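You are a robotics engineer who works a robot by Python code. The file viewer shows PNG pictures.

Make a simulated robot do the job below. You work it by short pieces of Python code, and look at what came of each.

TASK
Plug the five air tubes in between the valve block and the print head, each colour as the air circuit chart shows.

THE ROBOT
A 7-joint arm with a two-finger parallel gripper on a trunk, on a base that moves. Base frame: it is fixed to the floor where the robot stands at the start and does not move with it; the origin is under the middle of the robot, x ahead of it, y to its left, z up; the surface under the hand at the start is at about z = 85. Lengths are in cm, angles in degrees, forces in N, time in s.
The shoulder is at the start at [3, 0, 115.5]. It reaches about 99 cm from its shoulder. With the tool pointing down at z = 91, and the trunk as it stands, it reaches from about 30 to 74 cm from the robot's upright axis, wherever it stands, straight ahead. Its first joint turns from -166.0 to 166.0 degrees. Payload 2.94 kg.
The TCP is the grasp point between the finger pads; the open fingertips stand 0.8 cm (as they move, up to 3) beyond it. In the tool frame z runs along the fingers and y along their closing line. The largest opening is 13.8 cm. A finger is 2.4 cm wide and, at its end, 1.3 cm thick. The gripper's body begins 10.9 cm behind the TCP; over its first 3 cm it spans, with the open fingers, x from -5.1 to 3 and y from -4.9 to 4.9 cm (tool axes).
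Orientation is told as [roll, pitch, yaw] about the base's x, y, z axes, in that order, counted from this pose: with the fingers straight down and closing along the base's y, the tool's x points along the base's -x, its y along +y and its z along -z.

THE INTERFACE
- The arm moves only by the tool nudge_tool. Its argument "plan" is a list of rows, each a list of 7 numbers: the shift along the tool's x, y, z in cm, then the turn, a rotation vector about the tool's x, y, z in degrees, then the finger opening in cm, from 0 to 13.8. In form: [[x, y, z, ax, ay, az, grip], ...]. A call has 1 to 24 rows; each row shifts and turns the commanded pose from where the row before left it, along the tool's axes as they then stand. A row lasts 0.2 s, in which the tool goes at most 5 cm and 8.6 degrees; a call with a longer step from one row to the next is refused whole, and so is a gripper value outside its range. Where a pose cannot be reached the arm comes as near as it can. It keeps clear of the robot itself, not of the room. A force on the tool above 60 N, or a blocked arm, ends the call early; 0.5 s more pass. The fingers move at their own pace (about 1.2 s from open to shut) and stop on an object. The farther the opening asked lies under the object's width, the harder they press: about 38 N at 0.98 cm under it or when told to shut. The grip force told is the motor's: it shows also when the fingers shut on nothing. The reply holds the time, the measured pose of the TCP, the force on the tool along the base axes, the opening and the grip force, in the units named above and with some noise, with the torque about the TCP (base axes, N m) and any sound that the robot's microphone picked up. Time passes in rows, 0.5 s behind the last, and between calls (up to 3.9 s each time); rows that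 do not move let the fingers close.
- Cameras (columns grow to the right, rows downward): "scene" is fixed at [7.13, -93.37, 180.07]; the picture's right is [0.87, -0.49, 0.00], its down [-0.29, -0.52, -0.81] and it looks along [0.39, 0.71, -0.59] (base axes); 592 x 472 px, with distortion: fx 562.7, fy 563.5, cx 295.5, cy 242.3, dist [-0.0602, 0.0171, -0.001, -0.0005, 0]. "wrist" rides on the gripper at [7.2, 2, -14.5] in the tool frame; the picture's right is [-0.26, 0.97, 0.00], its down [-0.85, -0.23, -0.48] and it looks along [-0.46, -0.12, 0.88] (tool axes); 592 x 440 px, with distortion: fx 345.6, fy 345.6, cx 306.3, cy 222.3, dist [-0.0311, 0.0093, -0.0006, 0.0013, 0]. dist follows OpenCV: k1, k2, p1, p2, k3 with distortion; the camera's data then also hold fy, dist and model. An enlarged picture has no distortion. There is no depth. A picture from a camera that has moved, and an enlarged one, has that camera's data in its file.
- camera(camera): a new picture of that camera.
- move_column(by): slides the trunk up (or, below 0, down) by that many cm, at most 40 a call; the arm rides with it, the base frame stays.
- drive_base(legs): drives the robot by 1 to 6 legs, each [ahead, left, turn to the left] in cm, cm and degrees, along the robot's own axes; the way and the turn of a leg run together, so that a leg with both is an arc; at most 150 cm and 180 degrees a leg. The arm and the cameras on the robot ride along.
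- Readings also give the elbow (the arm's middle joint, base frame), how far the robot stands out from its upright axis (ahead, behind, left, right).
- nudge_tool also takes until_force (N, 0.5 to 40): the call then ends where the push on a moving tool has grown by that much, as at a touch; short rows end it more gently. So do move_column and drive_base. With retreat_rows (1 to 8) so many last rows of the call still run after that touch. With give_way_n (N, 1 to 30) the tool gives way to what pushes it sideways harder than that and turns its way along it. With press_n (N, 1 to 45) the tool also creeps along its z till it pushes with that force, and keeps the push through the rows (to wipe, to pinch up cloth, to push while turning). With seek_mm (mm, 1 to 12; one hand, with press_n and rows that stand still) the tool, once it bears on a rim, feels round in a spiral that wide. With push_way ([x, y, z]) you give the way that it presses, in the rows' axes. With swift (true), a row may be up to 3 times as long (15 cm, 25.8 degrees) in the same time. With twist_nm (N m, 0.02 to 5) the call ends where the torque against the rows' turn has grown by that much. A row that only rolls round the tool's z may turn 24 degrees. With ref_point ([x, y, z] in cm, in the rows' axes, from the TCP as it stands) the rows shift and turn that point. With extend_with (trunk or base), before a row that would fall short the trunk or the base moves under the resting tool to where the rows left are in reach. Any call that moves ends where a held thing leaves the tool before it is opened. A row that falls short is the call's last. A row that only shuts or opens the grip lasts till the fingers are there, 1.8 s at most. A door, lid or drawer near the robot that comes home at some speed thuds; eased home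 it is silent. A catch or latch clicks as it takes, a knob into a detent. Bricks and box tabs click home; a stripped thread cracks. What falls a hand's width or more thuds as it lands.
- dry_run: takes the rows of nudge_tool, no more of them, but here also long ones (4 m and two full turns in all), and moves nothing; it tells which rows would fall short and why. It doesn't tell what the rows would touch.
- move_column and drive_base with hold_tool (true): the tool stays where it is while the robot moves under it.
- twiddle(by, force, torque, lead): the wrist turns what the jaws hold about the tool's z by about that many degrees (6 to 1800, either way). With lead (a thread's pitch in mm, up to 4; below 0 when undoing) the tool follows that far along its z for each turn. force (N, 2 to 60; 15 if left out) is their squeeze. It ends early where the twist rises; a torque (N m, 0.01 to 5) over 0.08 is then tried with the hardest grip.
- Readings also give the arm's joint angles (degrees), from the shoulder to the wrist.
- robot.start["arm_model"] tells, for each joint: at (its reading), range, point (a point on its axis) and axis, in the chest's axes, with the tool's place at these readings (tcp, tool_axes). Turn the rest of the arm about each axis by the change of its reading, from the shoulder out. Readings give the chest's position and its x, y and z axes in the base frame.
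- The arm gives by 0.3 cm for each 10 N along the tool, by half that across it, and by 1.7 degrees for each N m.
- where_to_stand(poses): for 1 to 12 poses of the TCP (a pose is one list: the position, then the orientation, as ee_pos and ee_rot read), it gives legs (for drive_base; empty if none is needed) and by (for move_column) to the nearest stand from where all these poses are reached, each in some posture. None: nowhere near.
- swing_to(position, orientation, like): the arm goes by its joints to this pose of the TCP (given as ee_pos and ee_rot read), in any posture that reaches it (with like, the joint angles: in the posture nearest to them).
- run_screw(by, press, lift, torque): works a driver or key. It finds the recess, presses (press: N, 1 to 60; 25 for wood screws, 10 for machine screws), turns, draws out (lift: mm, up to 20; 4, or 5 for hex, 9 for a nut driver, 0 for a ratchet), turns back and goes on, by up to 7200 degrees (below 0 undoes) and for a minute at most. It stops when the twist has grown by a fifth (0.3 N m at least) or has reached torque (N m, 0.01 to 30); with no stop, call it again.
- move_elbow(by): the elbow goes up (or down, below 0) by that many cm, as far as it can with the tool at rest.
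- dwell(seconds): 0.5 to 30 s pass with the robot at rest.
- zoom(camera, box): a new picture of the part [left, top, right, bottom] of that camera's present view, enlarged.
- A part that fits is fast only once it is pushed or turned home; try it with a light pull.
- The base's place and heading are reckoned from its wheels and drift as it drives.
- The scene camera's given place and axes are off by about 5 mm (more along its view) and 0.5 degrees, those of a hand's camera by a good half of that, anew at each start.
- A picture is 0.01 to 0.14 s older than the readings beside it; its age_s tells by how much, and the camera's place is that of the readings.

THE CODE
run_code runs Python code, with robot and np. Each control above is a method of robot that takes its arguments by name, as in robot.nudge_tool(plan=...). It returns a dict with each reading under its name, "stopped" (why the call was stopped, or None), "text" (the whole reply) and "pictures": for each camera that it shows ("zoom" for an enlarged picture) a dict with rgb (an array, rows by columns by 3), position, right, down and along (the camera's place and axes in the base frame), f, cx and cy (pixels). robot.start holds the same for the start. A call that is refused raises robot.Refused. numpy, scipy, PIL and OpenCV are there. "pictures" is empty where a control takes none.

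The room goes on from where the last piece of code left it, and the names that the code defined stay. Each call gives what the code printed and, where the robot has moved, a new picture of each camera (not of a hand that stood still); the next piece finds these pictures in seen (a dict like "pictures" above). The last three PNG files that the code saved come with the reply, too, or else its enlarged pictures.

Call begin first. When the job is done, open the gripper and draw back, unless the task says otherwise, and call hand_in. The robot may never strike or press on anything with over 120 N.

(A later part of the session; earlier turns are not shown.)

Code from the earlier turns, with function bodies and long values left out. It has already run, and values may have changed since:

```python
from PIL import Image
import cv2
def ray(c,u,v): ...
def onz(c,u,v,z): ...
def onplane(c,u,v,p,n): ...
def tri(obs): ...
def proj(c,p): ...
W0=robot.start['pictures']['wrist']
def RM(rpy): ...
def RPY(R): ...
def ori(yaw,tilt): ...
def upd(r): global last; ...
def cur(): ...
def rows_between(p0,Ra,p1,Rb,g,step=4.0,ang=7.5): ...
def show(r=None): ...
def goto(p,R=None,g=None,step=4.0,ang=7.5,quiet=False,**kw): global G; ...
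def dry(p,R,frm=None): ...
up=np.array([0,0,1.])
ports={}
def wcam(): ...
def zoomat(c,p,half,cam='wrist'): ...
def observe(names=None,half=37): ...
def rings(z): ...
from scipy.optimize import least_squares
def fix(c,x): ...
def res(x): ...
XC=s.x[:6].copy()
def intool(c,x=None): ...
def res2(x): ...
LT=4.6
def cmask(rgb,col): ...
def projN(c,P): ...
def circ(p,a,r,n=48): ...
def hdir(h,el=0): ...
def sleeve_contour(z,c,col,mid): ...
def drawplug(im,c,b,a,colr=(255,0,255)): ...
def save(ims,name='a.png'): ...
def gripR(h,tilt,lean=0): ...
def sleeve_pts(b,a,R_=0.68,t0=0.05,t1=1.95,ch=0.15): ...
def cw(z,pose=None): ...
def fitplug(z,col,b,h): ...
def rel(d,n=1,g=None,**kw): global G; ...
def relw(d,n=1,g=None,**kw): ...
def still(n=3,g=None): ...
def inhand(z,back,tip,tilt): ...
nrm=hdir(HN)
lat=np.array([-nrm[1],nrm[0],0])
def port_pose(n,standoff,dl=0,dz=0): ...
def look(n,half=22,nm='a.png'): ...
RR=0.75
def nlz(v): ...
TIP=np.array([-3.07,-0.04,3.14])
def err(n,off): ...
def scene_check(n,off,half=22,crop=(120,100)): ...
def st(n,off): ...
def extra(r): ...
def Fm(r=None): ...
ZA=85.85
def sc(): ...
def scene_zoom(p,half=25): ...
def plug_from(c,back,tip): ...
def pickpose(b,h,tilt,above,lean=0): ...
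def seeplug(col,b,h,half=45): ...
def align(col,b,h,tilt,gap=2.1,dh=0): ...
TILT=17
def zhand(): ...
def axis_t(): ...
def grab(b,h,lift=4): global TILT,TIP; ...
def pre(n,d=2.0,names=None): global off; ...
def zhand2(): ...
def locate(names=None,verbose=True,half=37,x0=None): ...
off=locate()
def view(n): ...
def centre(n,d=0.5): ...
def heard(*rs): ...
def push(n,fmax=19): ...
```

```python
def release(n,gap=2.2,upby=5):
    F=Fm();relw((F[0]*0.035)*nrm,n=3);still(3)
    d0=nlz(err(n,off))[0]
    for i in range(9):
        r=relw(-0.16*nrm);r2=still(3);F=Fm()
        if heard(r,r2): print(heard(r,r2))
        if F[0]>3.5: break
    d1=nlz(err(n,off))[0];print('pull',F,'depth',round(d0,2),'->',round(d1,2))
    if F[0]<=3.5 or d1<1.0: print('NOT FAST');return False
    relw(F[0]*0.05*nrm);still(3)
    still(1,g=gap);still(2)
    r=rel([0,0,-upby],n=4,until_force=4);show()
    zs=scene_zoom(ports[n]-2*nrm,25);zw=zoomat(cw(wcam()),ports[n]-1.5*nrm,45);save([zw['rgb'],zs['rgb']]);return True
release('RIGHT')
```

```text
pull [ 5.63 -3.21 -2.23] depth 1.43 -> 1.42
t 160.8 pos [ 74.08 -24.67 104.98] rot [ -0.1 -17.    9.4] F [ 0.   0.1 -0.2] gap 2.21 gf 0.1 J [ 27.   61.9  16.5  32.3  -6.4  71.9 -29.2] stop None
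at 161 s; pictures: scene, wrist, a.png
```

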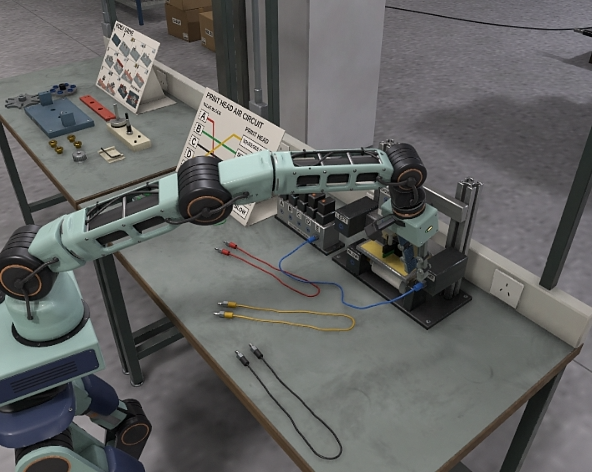

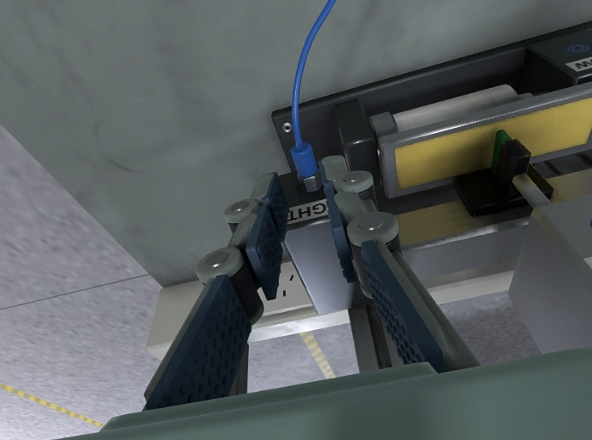

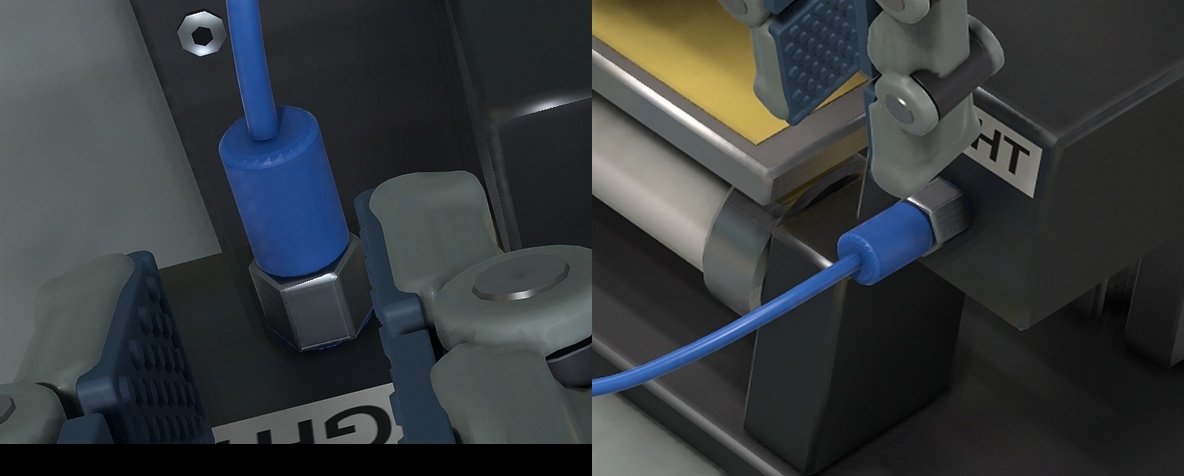

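```python
goto([62,-18,110],ori(15,17))
c=fix(W0,XC)
for bk,tp in [((345,196),(362,181)),((358,208),(375,195))]: print(plug_from(c,bk,tp))
print(dry([52,14,106],ori(115,15)))
goto([52,14,106],ori(115,15));still(3)
zs=scene_zoom([58,10,86],55);save([zs['rgb']])
```

```text
t 162.1 pos [ 61.9  -17.98 110.22] rot [  0.2 -17.2  15.1] F [ 0.5 -0.8 -0.2] gap 2.21 gf 0.0 J [ 33.7  31.   18.1  79.8   0.6  56.3 -34.7] stop None
(array([49.5 , 22.33, 85.85]), np.float64(119.87782622117784), np.float64(4.177302313739015))
(array([52.58, 24.17, 85.85]), np.float64(116.53844067412072), np.float64(3.998754955236351))
every row is in reach
t 165.4 pos [ 52.02  13.77 105.79] rot [  0.  -14.9 115.2] F [ 0.1 -0.3  1. ] gap 2.21 gf 0.1 J [ 22.1  34.5  43.7  89.8  -9.1  66.4 -94.8] stop None
at 166 s; pictures: scene, wrist, a.png
```

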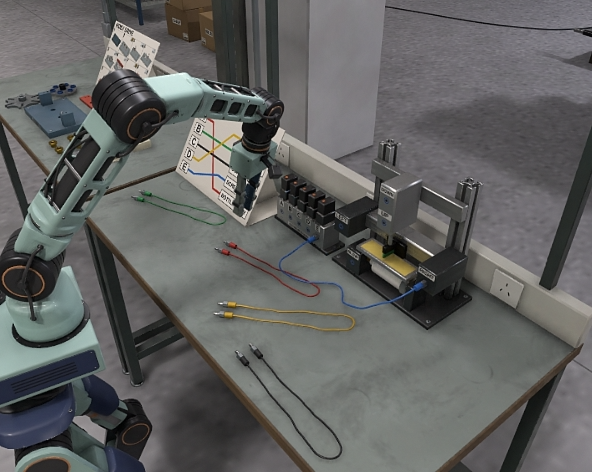

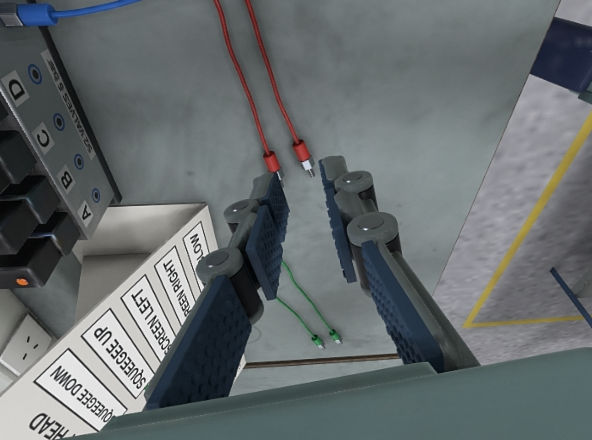

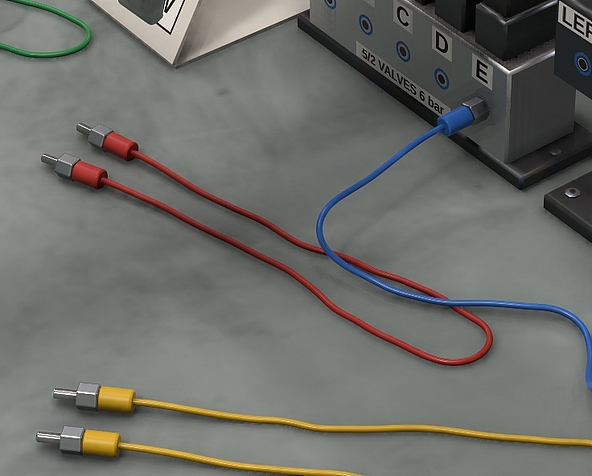

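```python
b,h,im=seeplug('red',np.array([52.4,23.9,ZA]),118,half=30)
b_other,h_other,im=seeplug('red',np.array([49.3,22.1,ZA]),118,half=30)
TILT=15
b,h=align('red',b,h,TILT,2.1)
```

```text
plug [52.74 23.4  85.85] 115.1 [0.07 0.64 1.02] grip pt in tool [-3.55 -4.75 21.6 ] axis [-0.97 -0.    0.26]
plug [49.87 21.65 85.85] 121.2 [0.04 0.65 1.03] grip pt in tool [-3.2  -1.34 21.51] axis [-0.96  0.11  0.26]
plug [52.62 23.46 85.85] 115.0 [0.05 0.64 1.03] grip pt in tool [ 0.03 -0.19  7.59] axis [-0.97 -0.    0.26]
t 170.6 pos [53.02 23.17 89.94] rot [ -0.1 -15.2 115.2] F [-0.5  0.7  0. ] gap 2.07 gf 0.0 J [  6.7  51.4  36.4  88.8 -16.9  48.9 -85.1] stop None
plug [52.79 23.52 85.85] 115.7 [0.06 0.64 1.04] grip pt in tool [0.04 0.07 4.23] axis [-0.96  0.01  0.26]
at 171 s; pictures: scene, wrist, a.png
```

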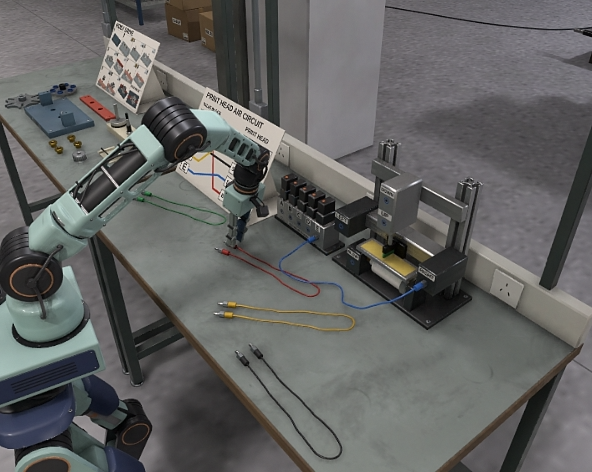

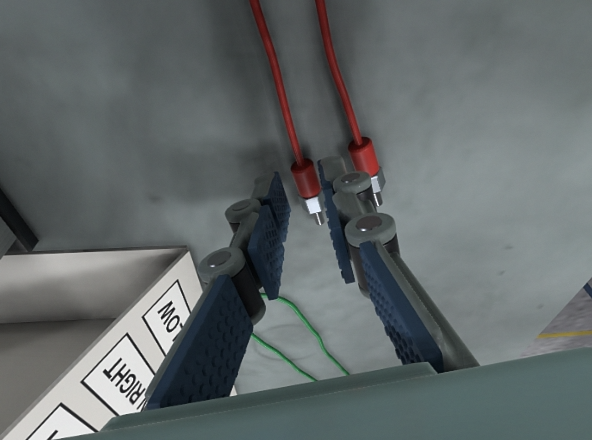

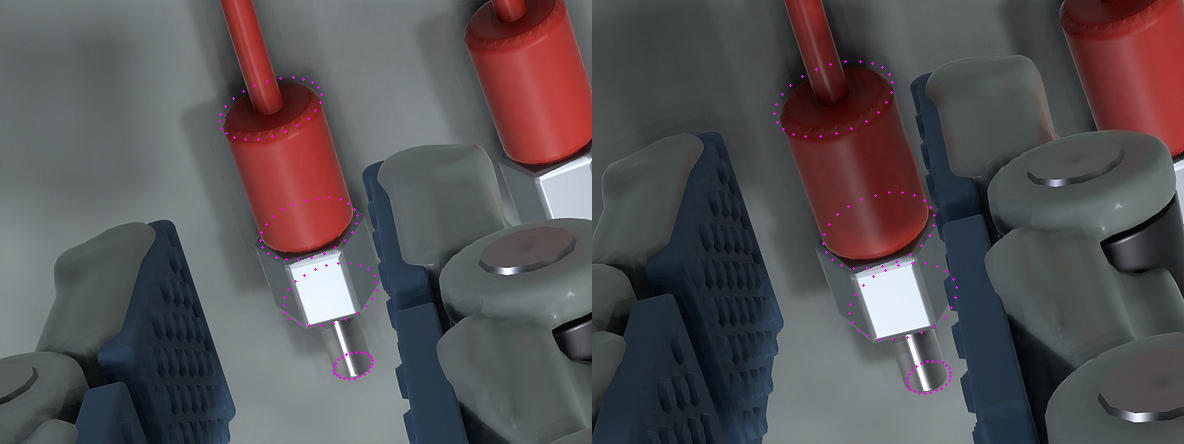

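```python
grab(b,h)
```

```text
touch z 88.12 grip pt [-0.08 -0.13  2.37] F [ 0.21 -0.24  0.61] stopped in row 12: the force o
t 178.5 pos [52.77 23.5  91.98] rot [ -0.1 -15.2 115.2] F [ 0.7 -0.2 -0.3] gap 1.36 gf 37.5 J [  6.9  49.3  37.3  88.9 -16.   50.8 -84.8] stop None
TIP [-3.91 -0.04  3.4 ] TILT 15.098415428578845
at 179 s; pictures: scene, wrist, a.png
```

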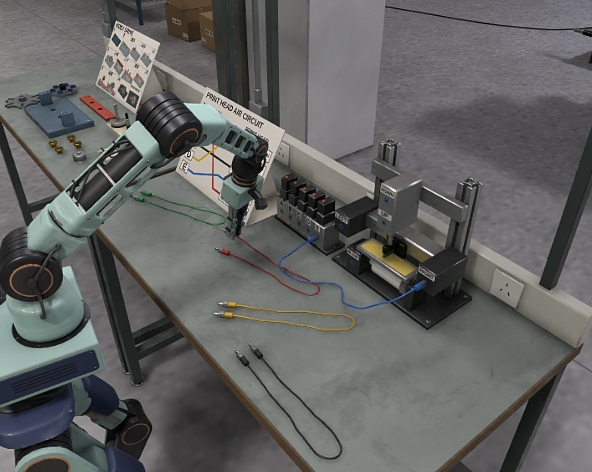

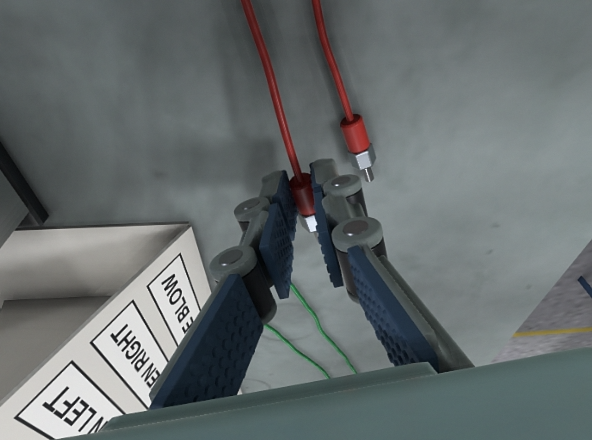

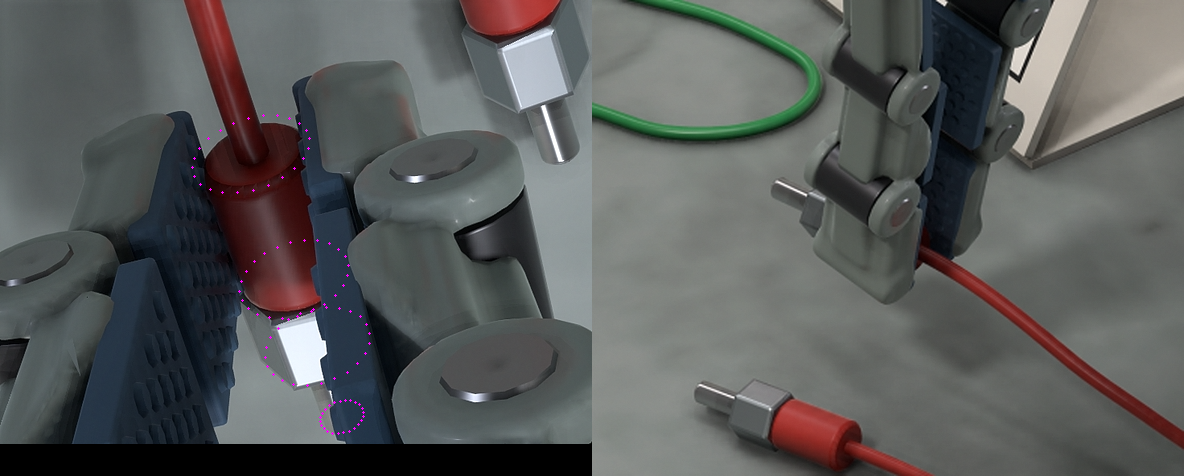

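```python
TIP[1]=-0.02
goto([47,20,106],ori(95,TILT),step=2.5,ang=6)
s1=scene_zoom([55,10,92],75)
goto([52,2,106],ori(30,TILT),step=2.5,ang=6)
goto(*port_pose('BLOW',7,0,7),step=2.5,ang=6)
s2=scene_zoom([55,10,92],75);save([s1['rgb'],s2['rgb']])
```

```text
t 180.4 pos [ 47.09  20.01 106.12] rot [  0.5 -15.   94.7] F [ 0.6  0.2 -0.5] gap 1.36 gf 37.9 J [ 17.1  24.2  41.9 102.8  -1.8  54.5 -72. ] stop None
t 183.2 pos [ 51.94   1.99 106.01] rot [ -0.2 -15.5  29.9] F [-0.6  0.6 -0.6] gap 1.36 gf 37.7 J [ 22.8  14.8  23.8 111.2   2.3  41.7 -31.8] stop None
t 184.8 pos [63.06 -3.4  98.78] rot [  0.  -14.9   9.3] F [-0.4  0.  -0.1] gap 1.36 gf 37.8 J [ 13.4  35.   12.   91.9  -5.4  39.3 -10. ] stop None
at 185 s; pictures: scene, wrist, a.png
```

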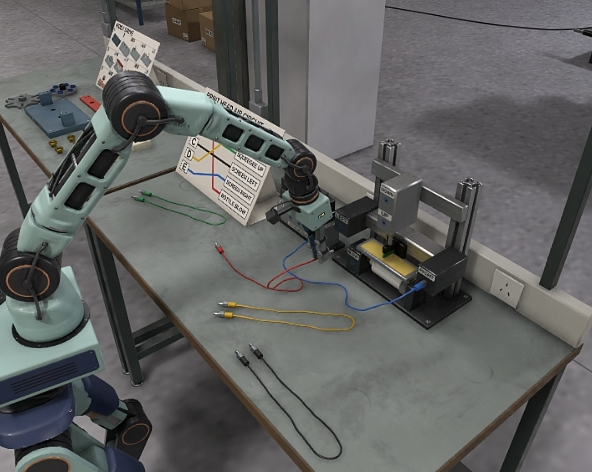

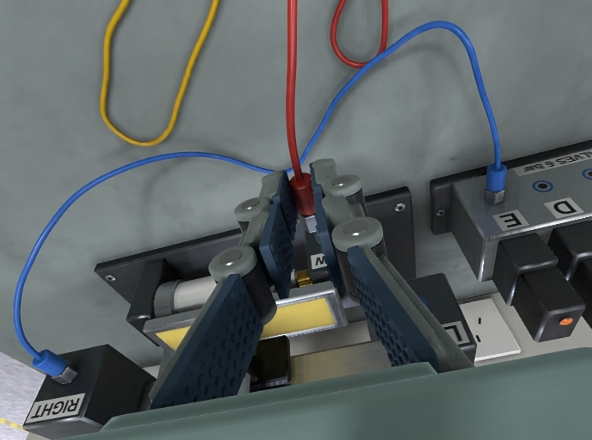

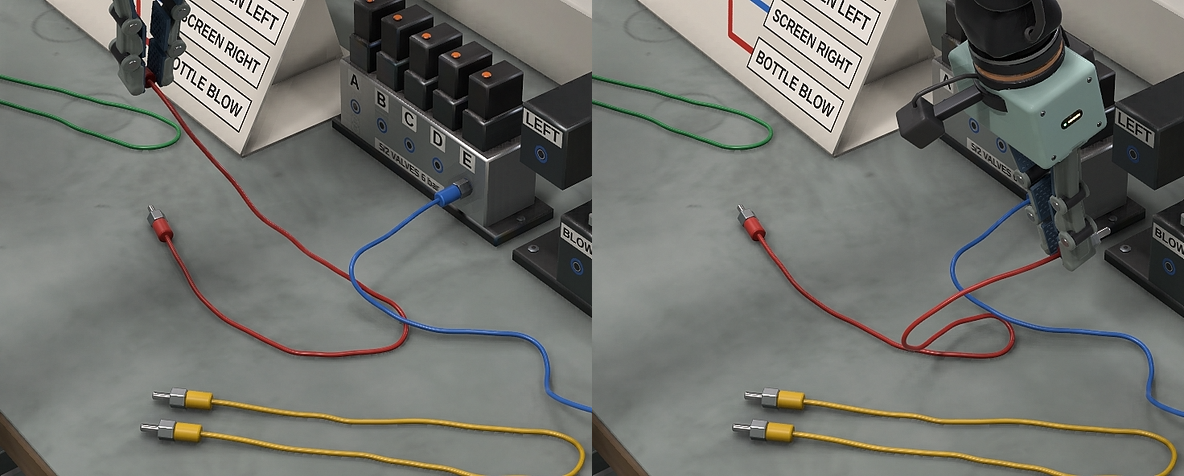

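```python
def pre(n,d=2.0,dl=0.8):
    global off
    goto(*port_pose(n,d+1.5,dl,2),step=2.0,until_force=5,quiet=True)
    goto(*port_pose(n,d,dl),step=1.0,until_force=5,quiet=True);still(3);show()
    off=locate();print('e',nlz(err(n,off)));view(n)
pre('BLOW')
```

```text
t 190.1 pos [68.03 -1.72 91.63] rot [ -0.2 -15.    9.6] F [-0.4 -0.7  0.9] gap 1.36 gf 37.6 J [ 9.3 47.5 10.1 82.  -7.1 36.3 -7.9] stop None
rings [] offset n,lat,z [0. 0. 0.] res []
e [-1.97  0.73 -0.06]
at 190 s; pictures: scene, wrist, a.png
```

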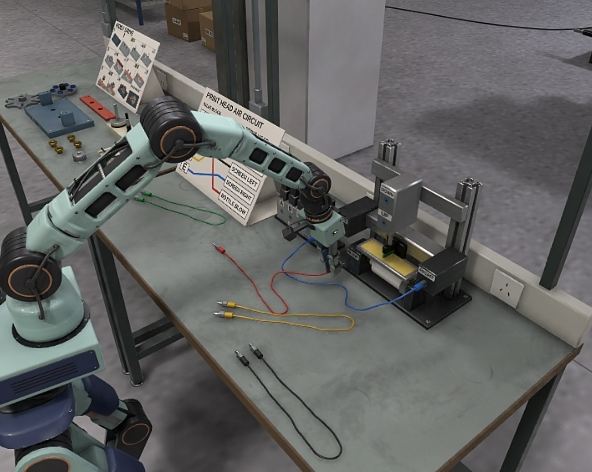

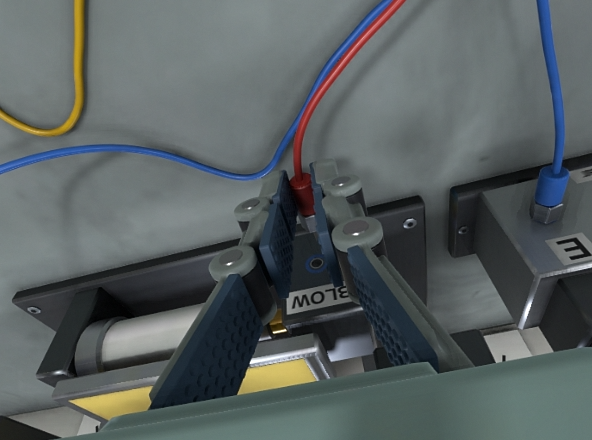

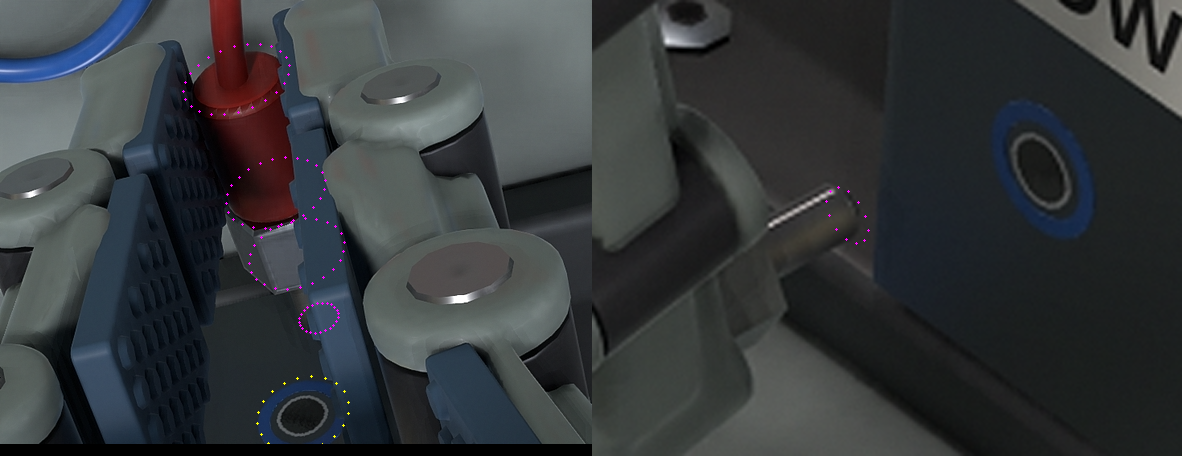

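```python
off=-0.04*lat
centre('BLOW');ok=push('BLOW')
if ok: release('BLOW')
else: view('BLOW')
```

```text
centred [-0.47  0.01 -0.04] [-0.11  0.25 -0.25]
[-0.31  0.04 -0.07] [-0.   -0.08 -0.28] 
[-0.06  0.08 -0.08] [ 0.21  0.08 -0.22] 
[ 0.06 -0.01 -0.02] [-0.4  -0.07  0.38] 
[ 0.34  0.01 -0.05] [-1.69  0.55  0.83] 
[ 0.46 -0.01 -0.02] [-3.97  1.08  1.61] 
[ 0.79 -0.02 -0.01] [-2.71 -0.06  0.4 ] 
[ 0.86 -0.   -0.03] [-6.63  0.04  1.04] 
[ 0.95 -0.01  0.04] [-9.81 -0.01  1.29] 
[ 1.35 -0.01  0.08] [-9.04  0.94  0.49] ['heard: snap']
[ 1.52 -0.04 -0.11] [-12.04   0.87   2.47] 
[ 1.54 -0.03 -0.13] [-19.22   0.83   1.75] 
snap True
pull [ 5.62 -0.66 -3.41] depth 1.54 -> 1.52
t 218.4 pos [70.12 -2.12 96.57] rot [  0.1 -15.1   9.7] F [0.6 0.7 0.6] gap 2.23 gf 0.4 J [ 9.5 46.8 10.6 74.3 -6.2 44.8 -8.9] stop None
at 218 s; pictures: scene, wrist, a.png
```

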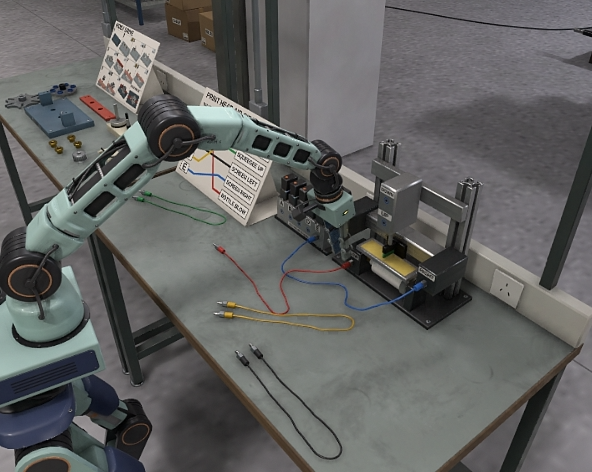

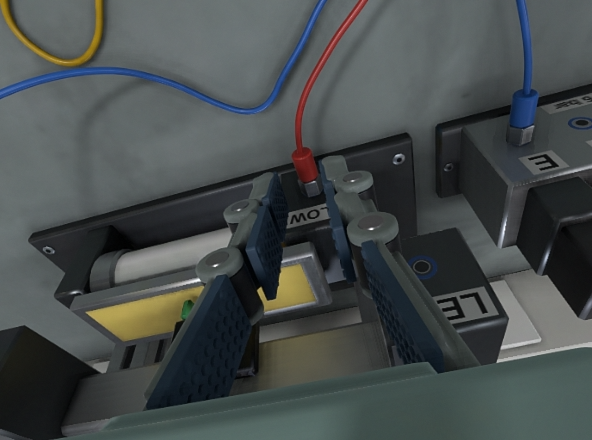

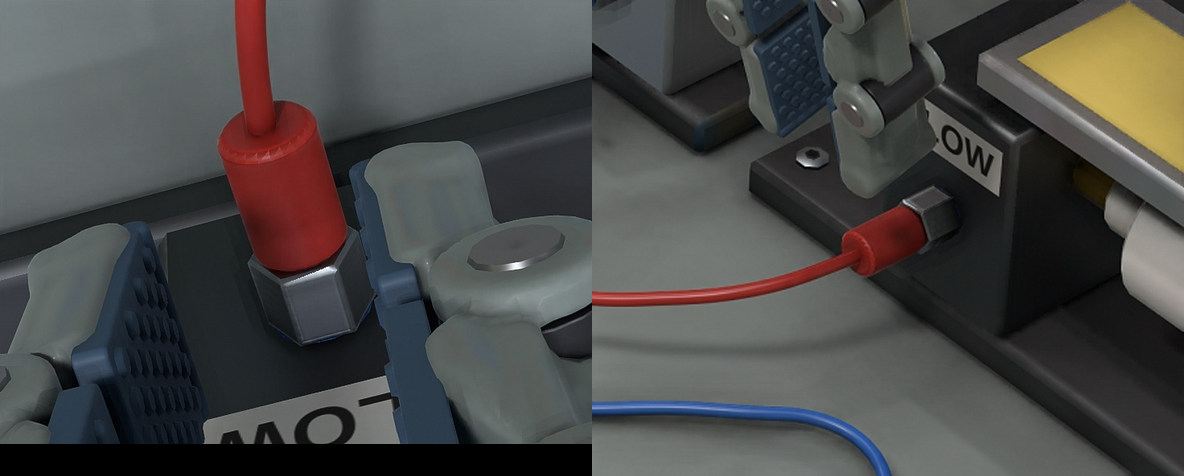

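```python
goto([60,0,104],ori(20,15))
cs=sc();P=onz(cs,244,225,85.1);print('chart foot',P,nlz(P))
T=onplane(cs,284,130,P,lat);print('chart top',T,nlz(T))
b,h,L=plug_from(cs,(223,253),(213,244));print(b,h,L)
goto(*pickpose(b,h,15,12));still(3)
b,h,im=seeplug('red',b,h,half=40)
TILT=15
b,h=align('red',b,h,TILT,2.2)
```

```text
t 220.1 pos [ 59.88   0.09 103.95] rot [  0.1 -15.   19.6] F [ 0.6 -1.  -0.3] gap 2.23 gf 0.1 J [ 15.4  27.1  16.7  96.1  -3.1  43.8 -19. ] stop None
chart foot [59.7  33.05 85.1 ] [64.29 22.85 85.1 ]
chart top [ 74.65  35.52 110.96] [ 79.45  22.85 110.96]
[48.65 22.69 85.85] 99.161746487464 5.195512389955637
t 223.0 pos [49.23 19.64 99.77] rot [  0.2 -14.7  99.5] F [ 0.5  0.6 -0.1] gap 2.23 gf 0.1 J [ 16.7  34.4  42.4 101.5 -10.5  49.5 -73. ] stop None
plug [48.94 23.17 85.85] 101.6 [0.05 0.65 1.03] grip pt in tool [-0.61 -0.24 14.56] axis [-0.97  0.04  0.25]
plug [48.78 22.97 85.85] 101.8 [0.05 0.64 1.03] grip pt in tool [0.14 0.01 7.16] axis [-0.96  0.    0.27]
t 227.7 pos [48.81 22.66 90.  ] rot [  0.  -14.7 101.4] F [-0.6 -0.1 -0.5] gap 2.23 gf 0.1 J [  8.7  44.6  36.5 102.4 -16.6  38.4 -69.9] stop None
plug [48.81 23.15 85.85] 101.6 [0.05 0.63 1.04] grip pt in tool [-0.04 -0.1   4.3 ] axis [-0.97  0.    0.25]
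at 228 s; pictures: scene, wrist, a.png
```

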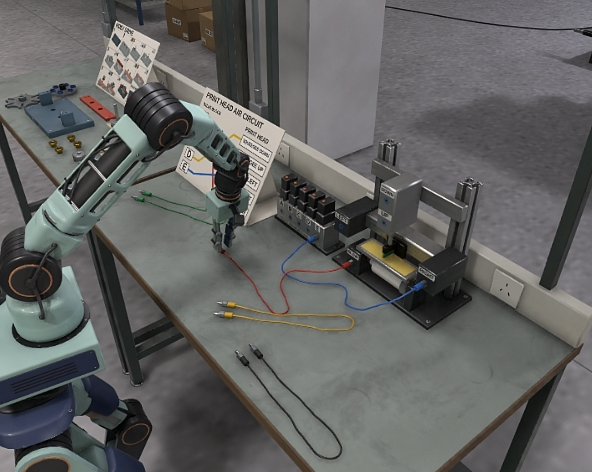

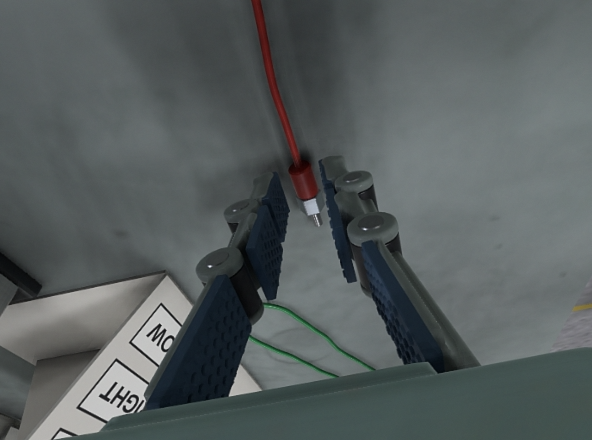

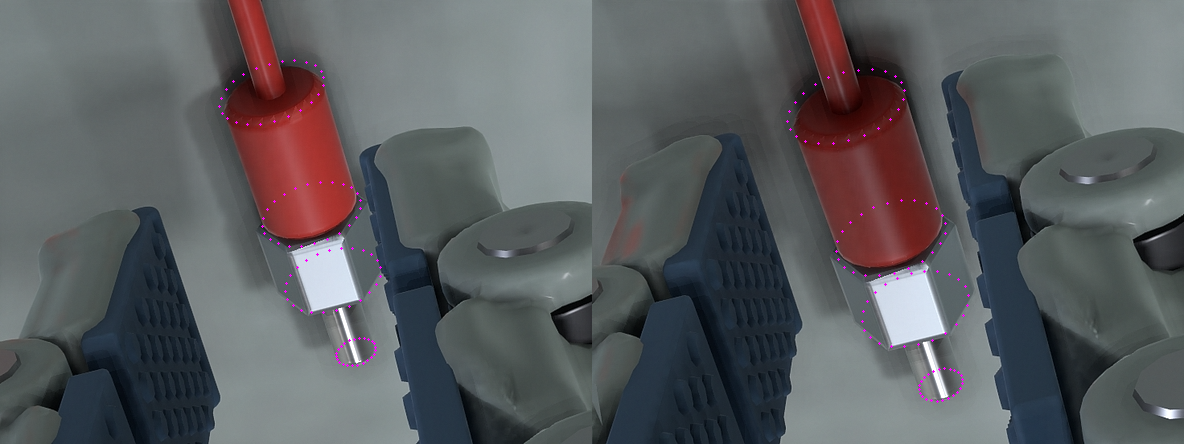

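```python
print(nlz(onz(cw(seen['wrist']),166,272,85.1)))
if grab(b,h):
    TIP[1]=-0.02
    im0=np.array(Image.open('a.png'));Image.fromarray(im0).save('b.png')
    goto([50,19,98],ori(80,TILT),step=2.5,ang=6)
    goto(*port_pose('A',12,-2,7),step=2.5,ang=6)
    pre('A',2.0,0.0)
```

```text
[63.87 21.75 85.1 ]
touch z 88.0 grip pt [-0.07  0.16  2.24] F [ 0.4  -0.1   0.43] stopped in row 12: the force o
t 235.8 pos [48.98 23.06 92.16] rot [  0.  -14.7 102. ] F [ 0.8  0.1 -0.6] gap 1.36 gf 38.1 J [  8.9  42.9  37.8 101.3 -15.6  41.2 -70.2] stop None
TIP [-3.9  -0.04  3.24] TILT 14.699609408273483
t 237.2 pos [49.88 18.91 97.99] rot [ -0.2 -14.9  79.9] F [ 0.3 -0.3 -0.4] gap 1.36 gf 37.6 J [ 13.3  31.7  36.  106.2  -7.6  40.3 -57.1] stop None
t 240.2 pos [53.92 23.69 98.71] rot [  0.  -14.9   9.3] F [-0.5 -0.4 -0.7] gap 1.36 gf 38.1 J [-24.4  29.4   3.5 101.  -10.6  36.1  25.9] stop None
t 246.8 pos [63.26 27.2  91.76] rot [ -0.1 -14.8   9.3] F [-0.2 -0.4 -0.4] gap 1.36 gf 37.9 J [-23.9  49.1   3.4  77.9 -10.6  39.4  23.9] stop None
rings ['D'] offset n,lat,z [ 0.04 -0.05 -0.02] res [ 0.04 -0.03 -0.52]
e [-2.05  0.08  0.04]
at 247 s; pictures: scene, wrist, b.png, a.png
```

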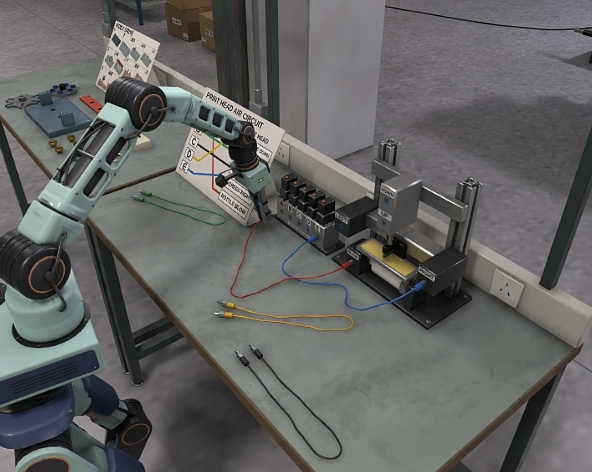

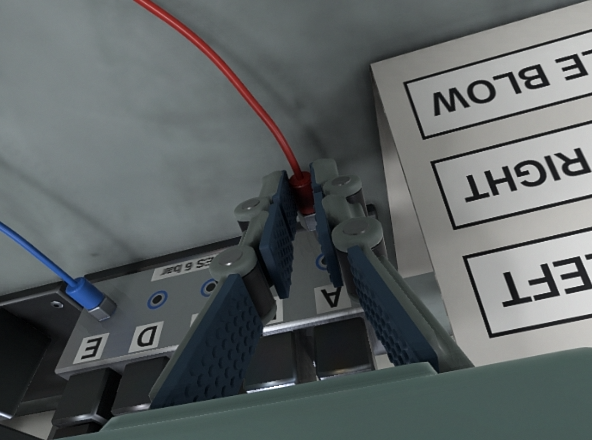

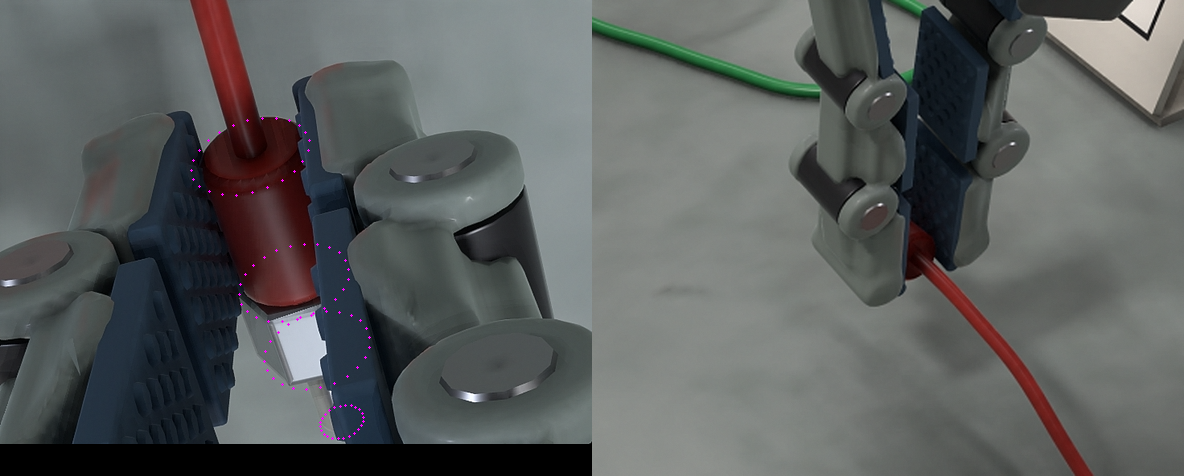

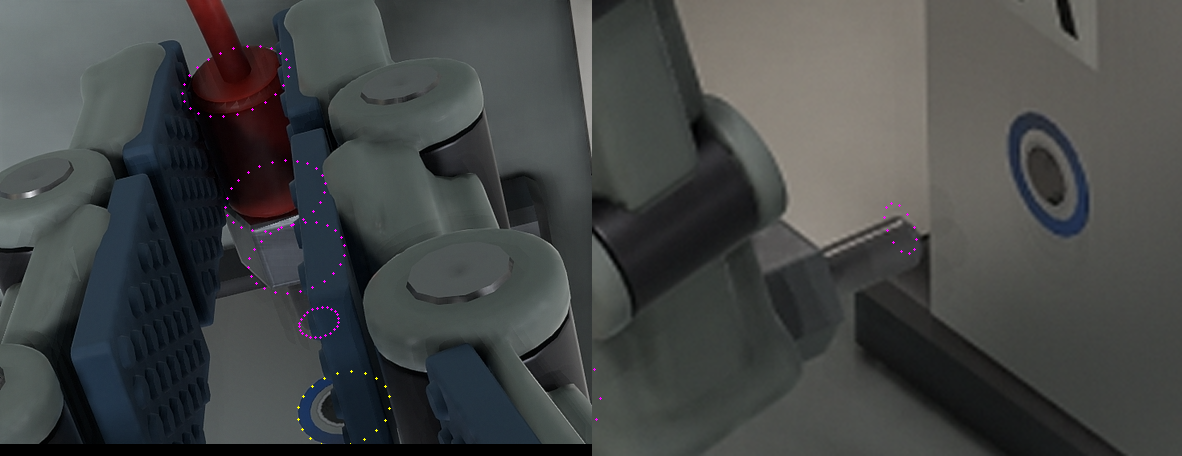

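```python
TIP=np.array([-3.9,-0.02,3.4])
centre('A');ok=push('A')
if ok: release('A')
else: view('A')
```

```text
centred [-0.46  0.02 -0.06] [-0.22 -0.    0.11]
[-0.22 -0.11  0.01] [ 0.1  -0.02 -0.33] 
[-0.2   0.12 -0.04] [-0.09 -0.18 -0.44] 
[0.08 0.02 0.11] [-0.11  0.42  0.1 ] 
[0.23 0.09 0.04] [-1.83 -0.08 -0.03] 
[0.37 0.05 0.03] [-3.52  0.    1.31] 
[ 0.75 -0.01 -0.13] [-2.43 -0.   -0.38] 
[0.77 0.17 0.11] [-6.82  0.19  1.8 ] 
[0.93 0.14 0.05] [-10.35  -0.6    1.05] 
[ 1.3  -0.07  0.03] [-9.18 -0.91  0.38] ['heard: snap']
[ 1.21 -0.01 -0.07] [-12.82  -1.07   1.14] 
[ 1.22 -0.02 -0.09] [-17.07  -1.4    2.39] 
[ 1.53 -0.07 -0.03] [-22.77  -0.79   1.71] 
snap True
pull [ 5.75  1.96 -2.58] depth 1.53 -> 1.31
t 273.3 pos [65.44 27.4  96.94] rot [  0.1 -14.1   9.4] F [0.5 0.8 0.6] gap 2.2 gf 0.0 J [-22.6  48.5   4.5  69.6  -9.4  48.6  21.1] stop None
at 273 s; pictures: scene, wrist, a.png
```

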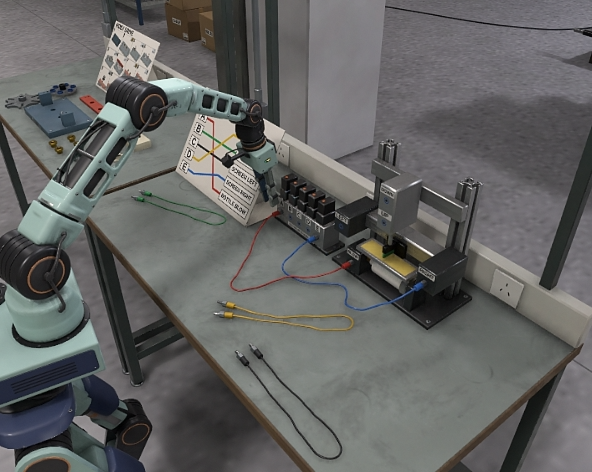

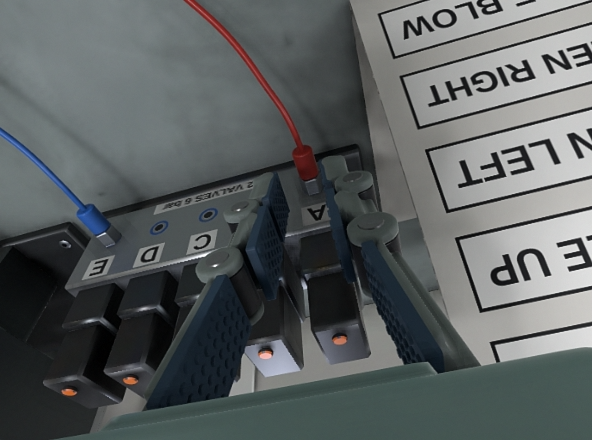

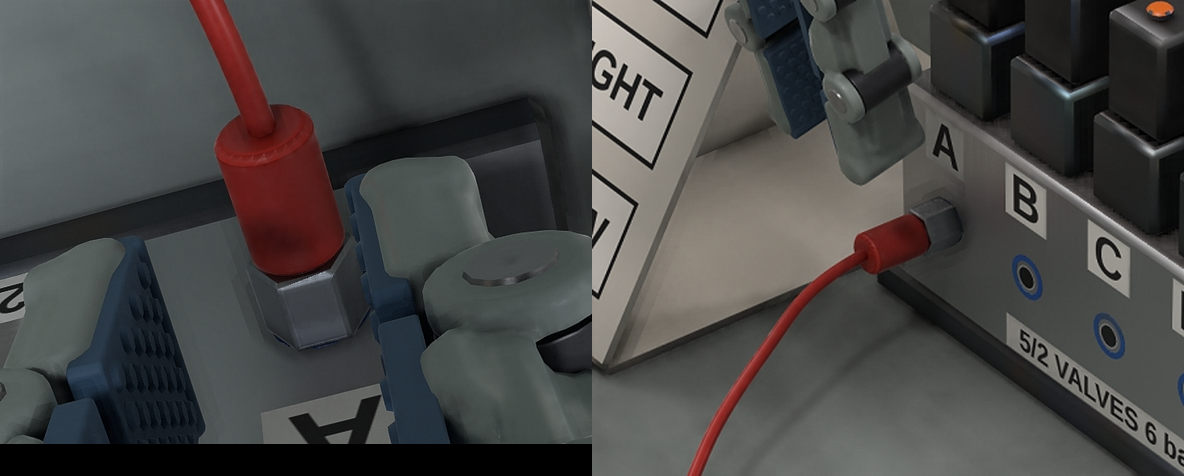

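```python
goto([56,20,106],ori(15,15))
cs=sc()
b,h,L=plug_from(cs,(260,357),(250,345));print(b,h,L)
print(dry(*pickpose(b,h,15,12)))
goto(*pickpose(b,h,15,12));still(3)
z=zoomat(cw(wcam()),b+2*hdir(h),45)
m=cmask(z['rgb'],'black')
save([z['rgb'],np.dstack([m*255]*3)])
```

```text
t 274.6 pos [ 55.94  19.98 105.87] rot [  0.  -15.3  15. ] F [ 0.4  0.6 -0.3] gap 2.2 gf 0.0 J [-15.6  23.7   7.6  97.1  -7.2  44.3  11.6] stop None
[ 41.01 -15.75  85.85] 95.28987553407265 4.30380578276178
every row is in reach
t 277.4 pos [ 41.4  -18.99  99.78] rot [ -0.1 -14.9  95.6] F [-0.5  0.1  0. ] gap 2.2 gf 0.1 J [  48.7   26.1   18.8  106.2    4.7   58.  -129.4] stop None
at 278 s; pictures: scene, wrist, a.png
```

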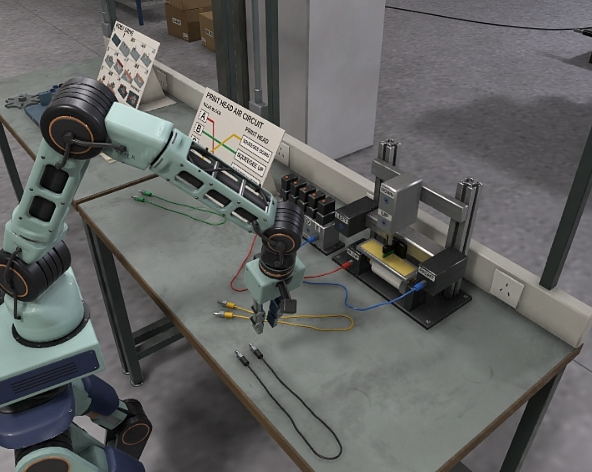

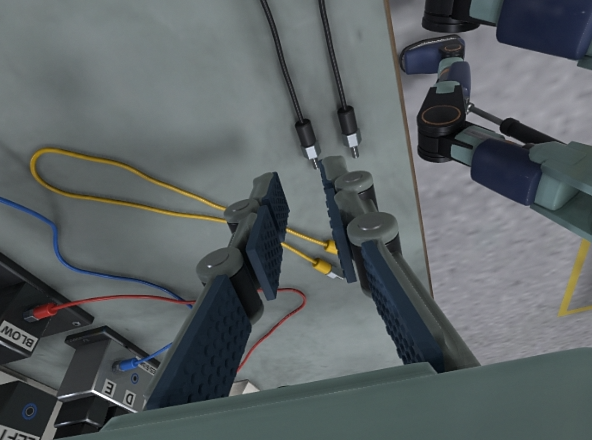

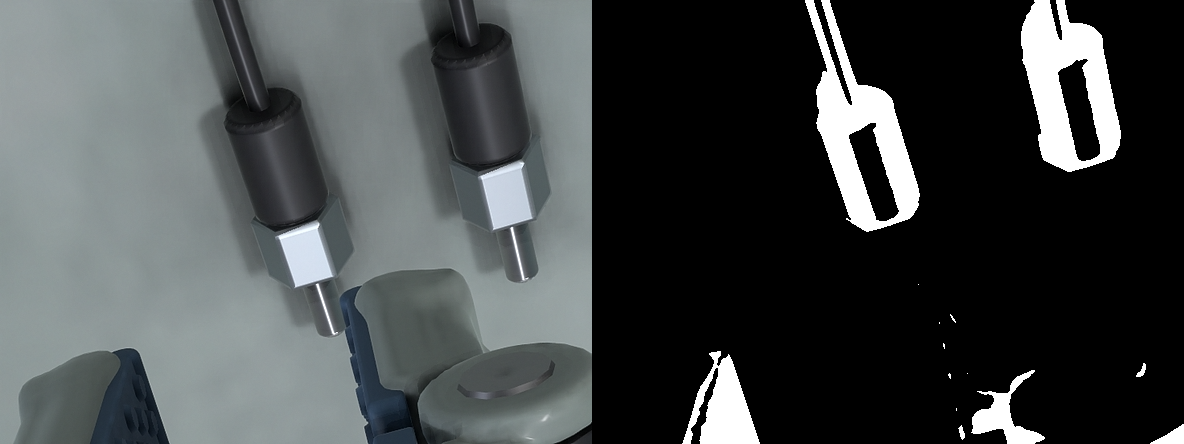

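```python
b,h,L=plug_from(cw(z),(260,106),(331,326));print(b,h,L)
bo,ho,L=plug_from(cw(z),(469,42),(523,272));print(bo,ho,L)
TILT=15
goto(*pickpose(b,h,TILT,5),g=2.15,quiet=True)
goto(*pickpose(b,h,TILT,1.9),until_force=4);still(3)
z=zoomat(cw(wcam()),b+2*hdir(h),45)
save([drawplug(z['rgb'].copy(),cw(z),b,hdir(h)),np.clip(z['rgb'].astype(float)*1.7,0,255).astype(np.uint8)])
```

```text
[ 41.1  -16.09  85.85] 96.72261421555177 4.604448800819249
[ 37.54 -16.52  85.85] 97.31696153067186 4.620541280850177
t 280.5 pos [ 41.01 -16.65  89.96] rot [  0.1 -15.2  96.8] F [0.  0.4 0. ] gap 2.2 gf 0.1 J [  46.1   35.3   18.1  111.7    2.4   43.7 -129.1] stop None
at 281 s; pictures: scene, wrist, a.png
```

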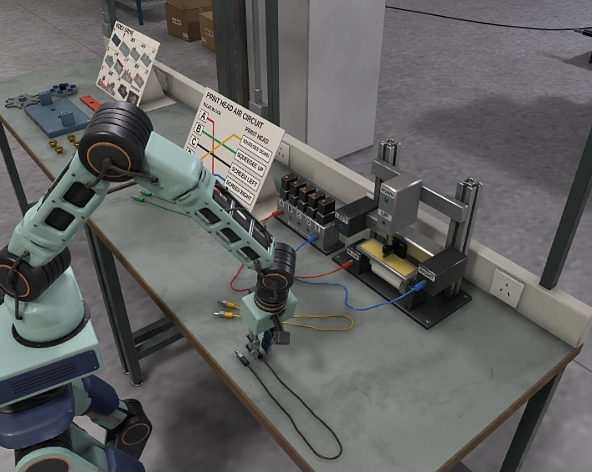

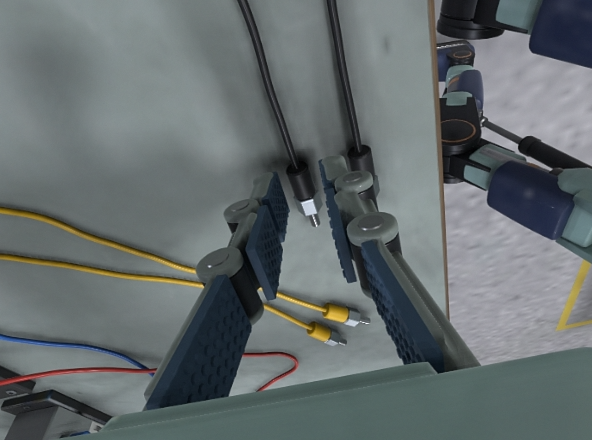

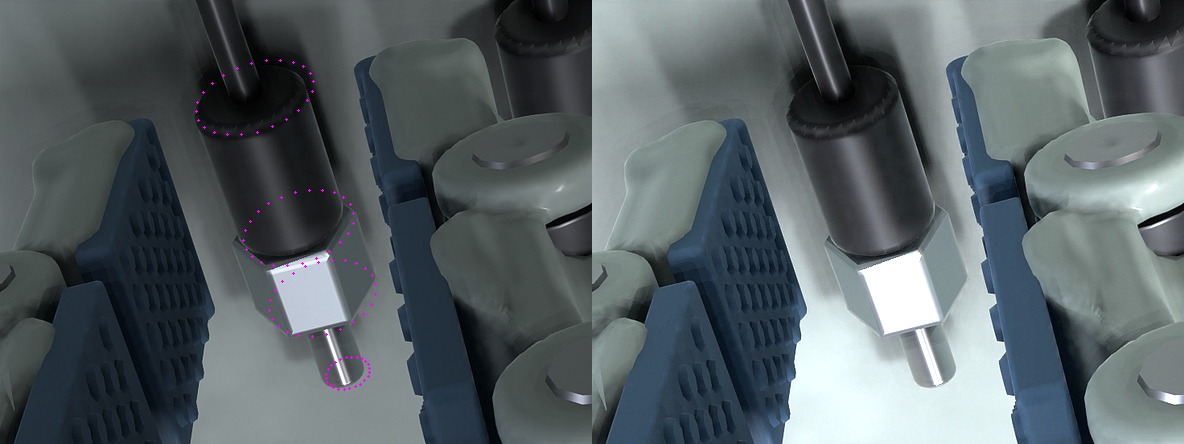

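```python
b,h,L=plug_from(cw(z),(249,97),(342,373));print(b,h,L)
def fixtip():
    global TIP
    zc=2.37+(TILT-15)*0.012+np.tan(np.radians(TILT))*abs(TIP[0]);TIP=np.array([TIP[0],-0.02,zc]);print('TIP',TIP)
if grab(b,h):
    fixtip()
    Image.open('a.png').save('b.png')
    goto([45,-12,108],ori(75,TILT),step=2.5,ang=6)
    goto(*port_pose('LEFT',12,-2,6),step=2.5,ang=6)
    pre('LEFT',2.0,1.0)
```

```text
[ 41.16 -16.1   85.85] 96.54617386150065 4.588440821164077
touch z 88.05 grip pt [0.02 0.06 2.27] F [ 0.16 -0.01  0.48] stopped in row 12: the force o
t 289.5 pos [ 41.26 -15.97  92.12] rot [  0.2 -14.9  96.5] F [-0.5  0.2  0.1] gap 1.34 gf 37.4 J [  45.6   32.5   18.9  112.     2.8   45.9 -127.4] stop None
TIP [-3.8  -0.04  3.29] TILT 14.900068955167994
TIP [-3.8  -0.02  3.38]
t 291.5 pos [ 44.9  -11.98 108.14] rot [ -0.2 -15.   75.2] F [-0.6  0.6 -0.8] gap 1.34 gf 38.0 J [  41.6   15.1   19.2  106.4   11.4   61.6 -103.6] stop None
t 294.6 pos [ 57.89  -1.24 106.13] rot [  0.  -15.    9.1] F [ 1.  -0.4 -1. ] gap 1.34 gf 37.4 J [  9.1  21.5   7.9  99.8   0.   44.1 -11.3] stop None
t 302.4 pos [ 67.31   3.44 100.29] rot [ -0.1 -14.7   9.6] F [ 0.3 -1.9 -0.2] gap 1.34 gf 37.6 J [ 1.7 39.5  6.4 80.5 -3.5 45.7 -4.6] stop None
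rings ['B', 'C', 'D', 'LEFT'] offset n,lat,z [ 0.   -0.03  0.02] res [-0.61  0.37 -0.76  0.01  0.04 -0.55 -0.   -0.64 -1.47  0.54  0.22 -0.86]
e [-1.96  0.98  0.  ]
at 307 s; pictures: scene, wrist, b.png, a.png
```

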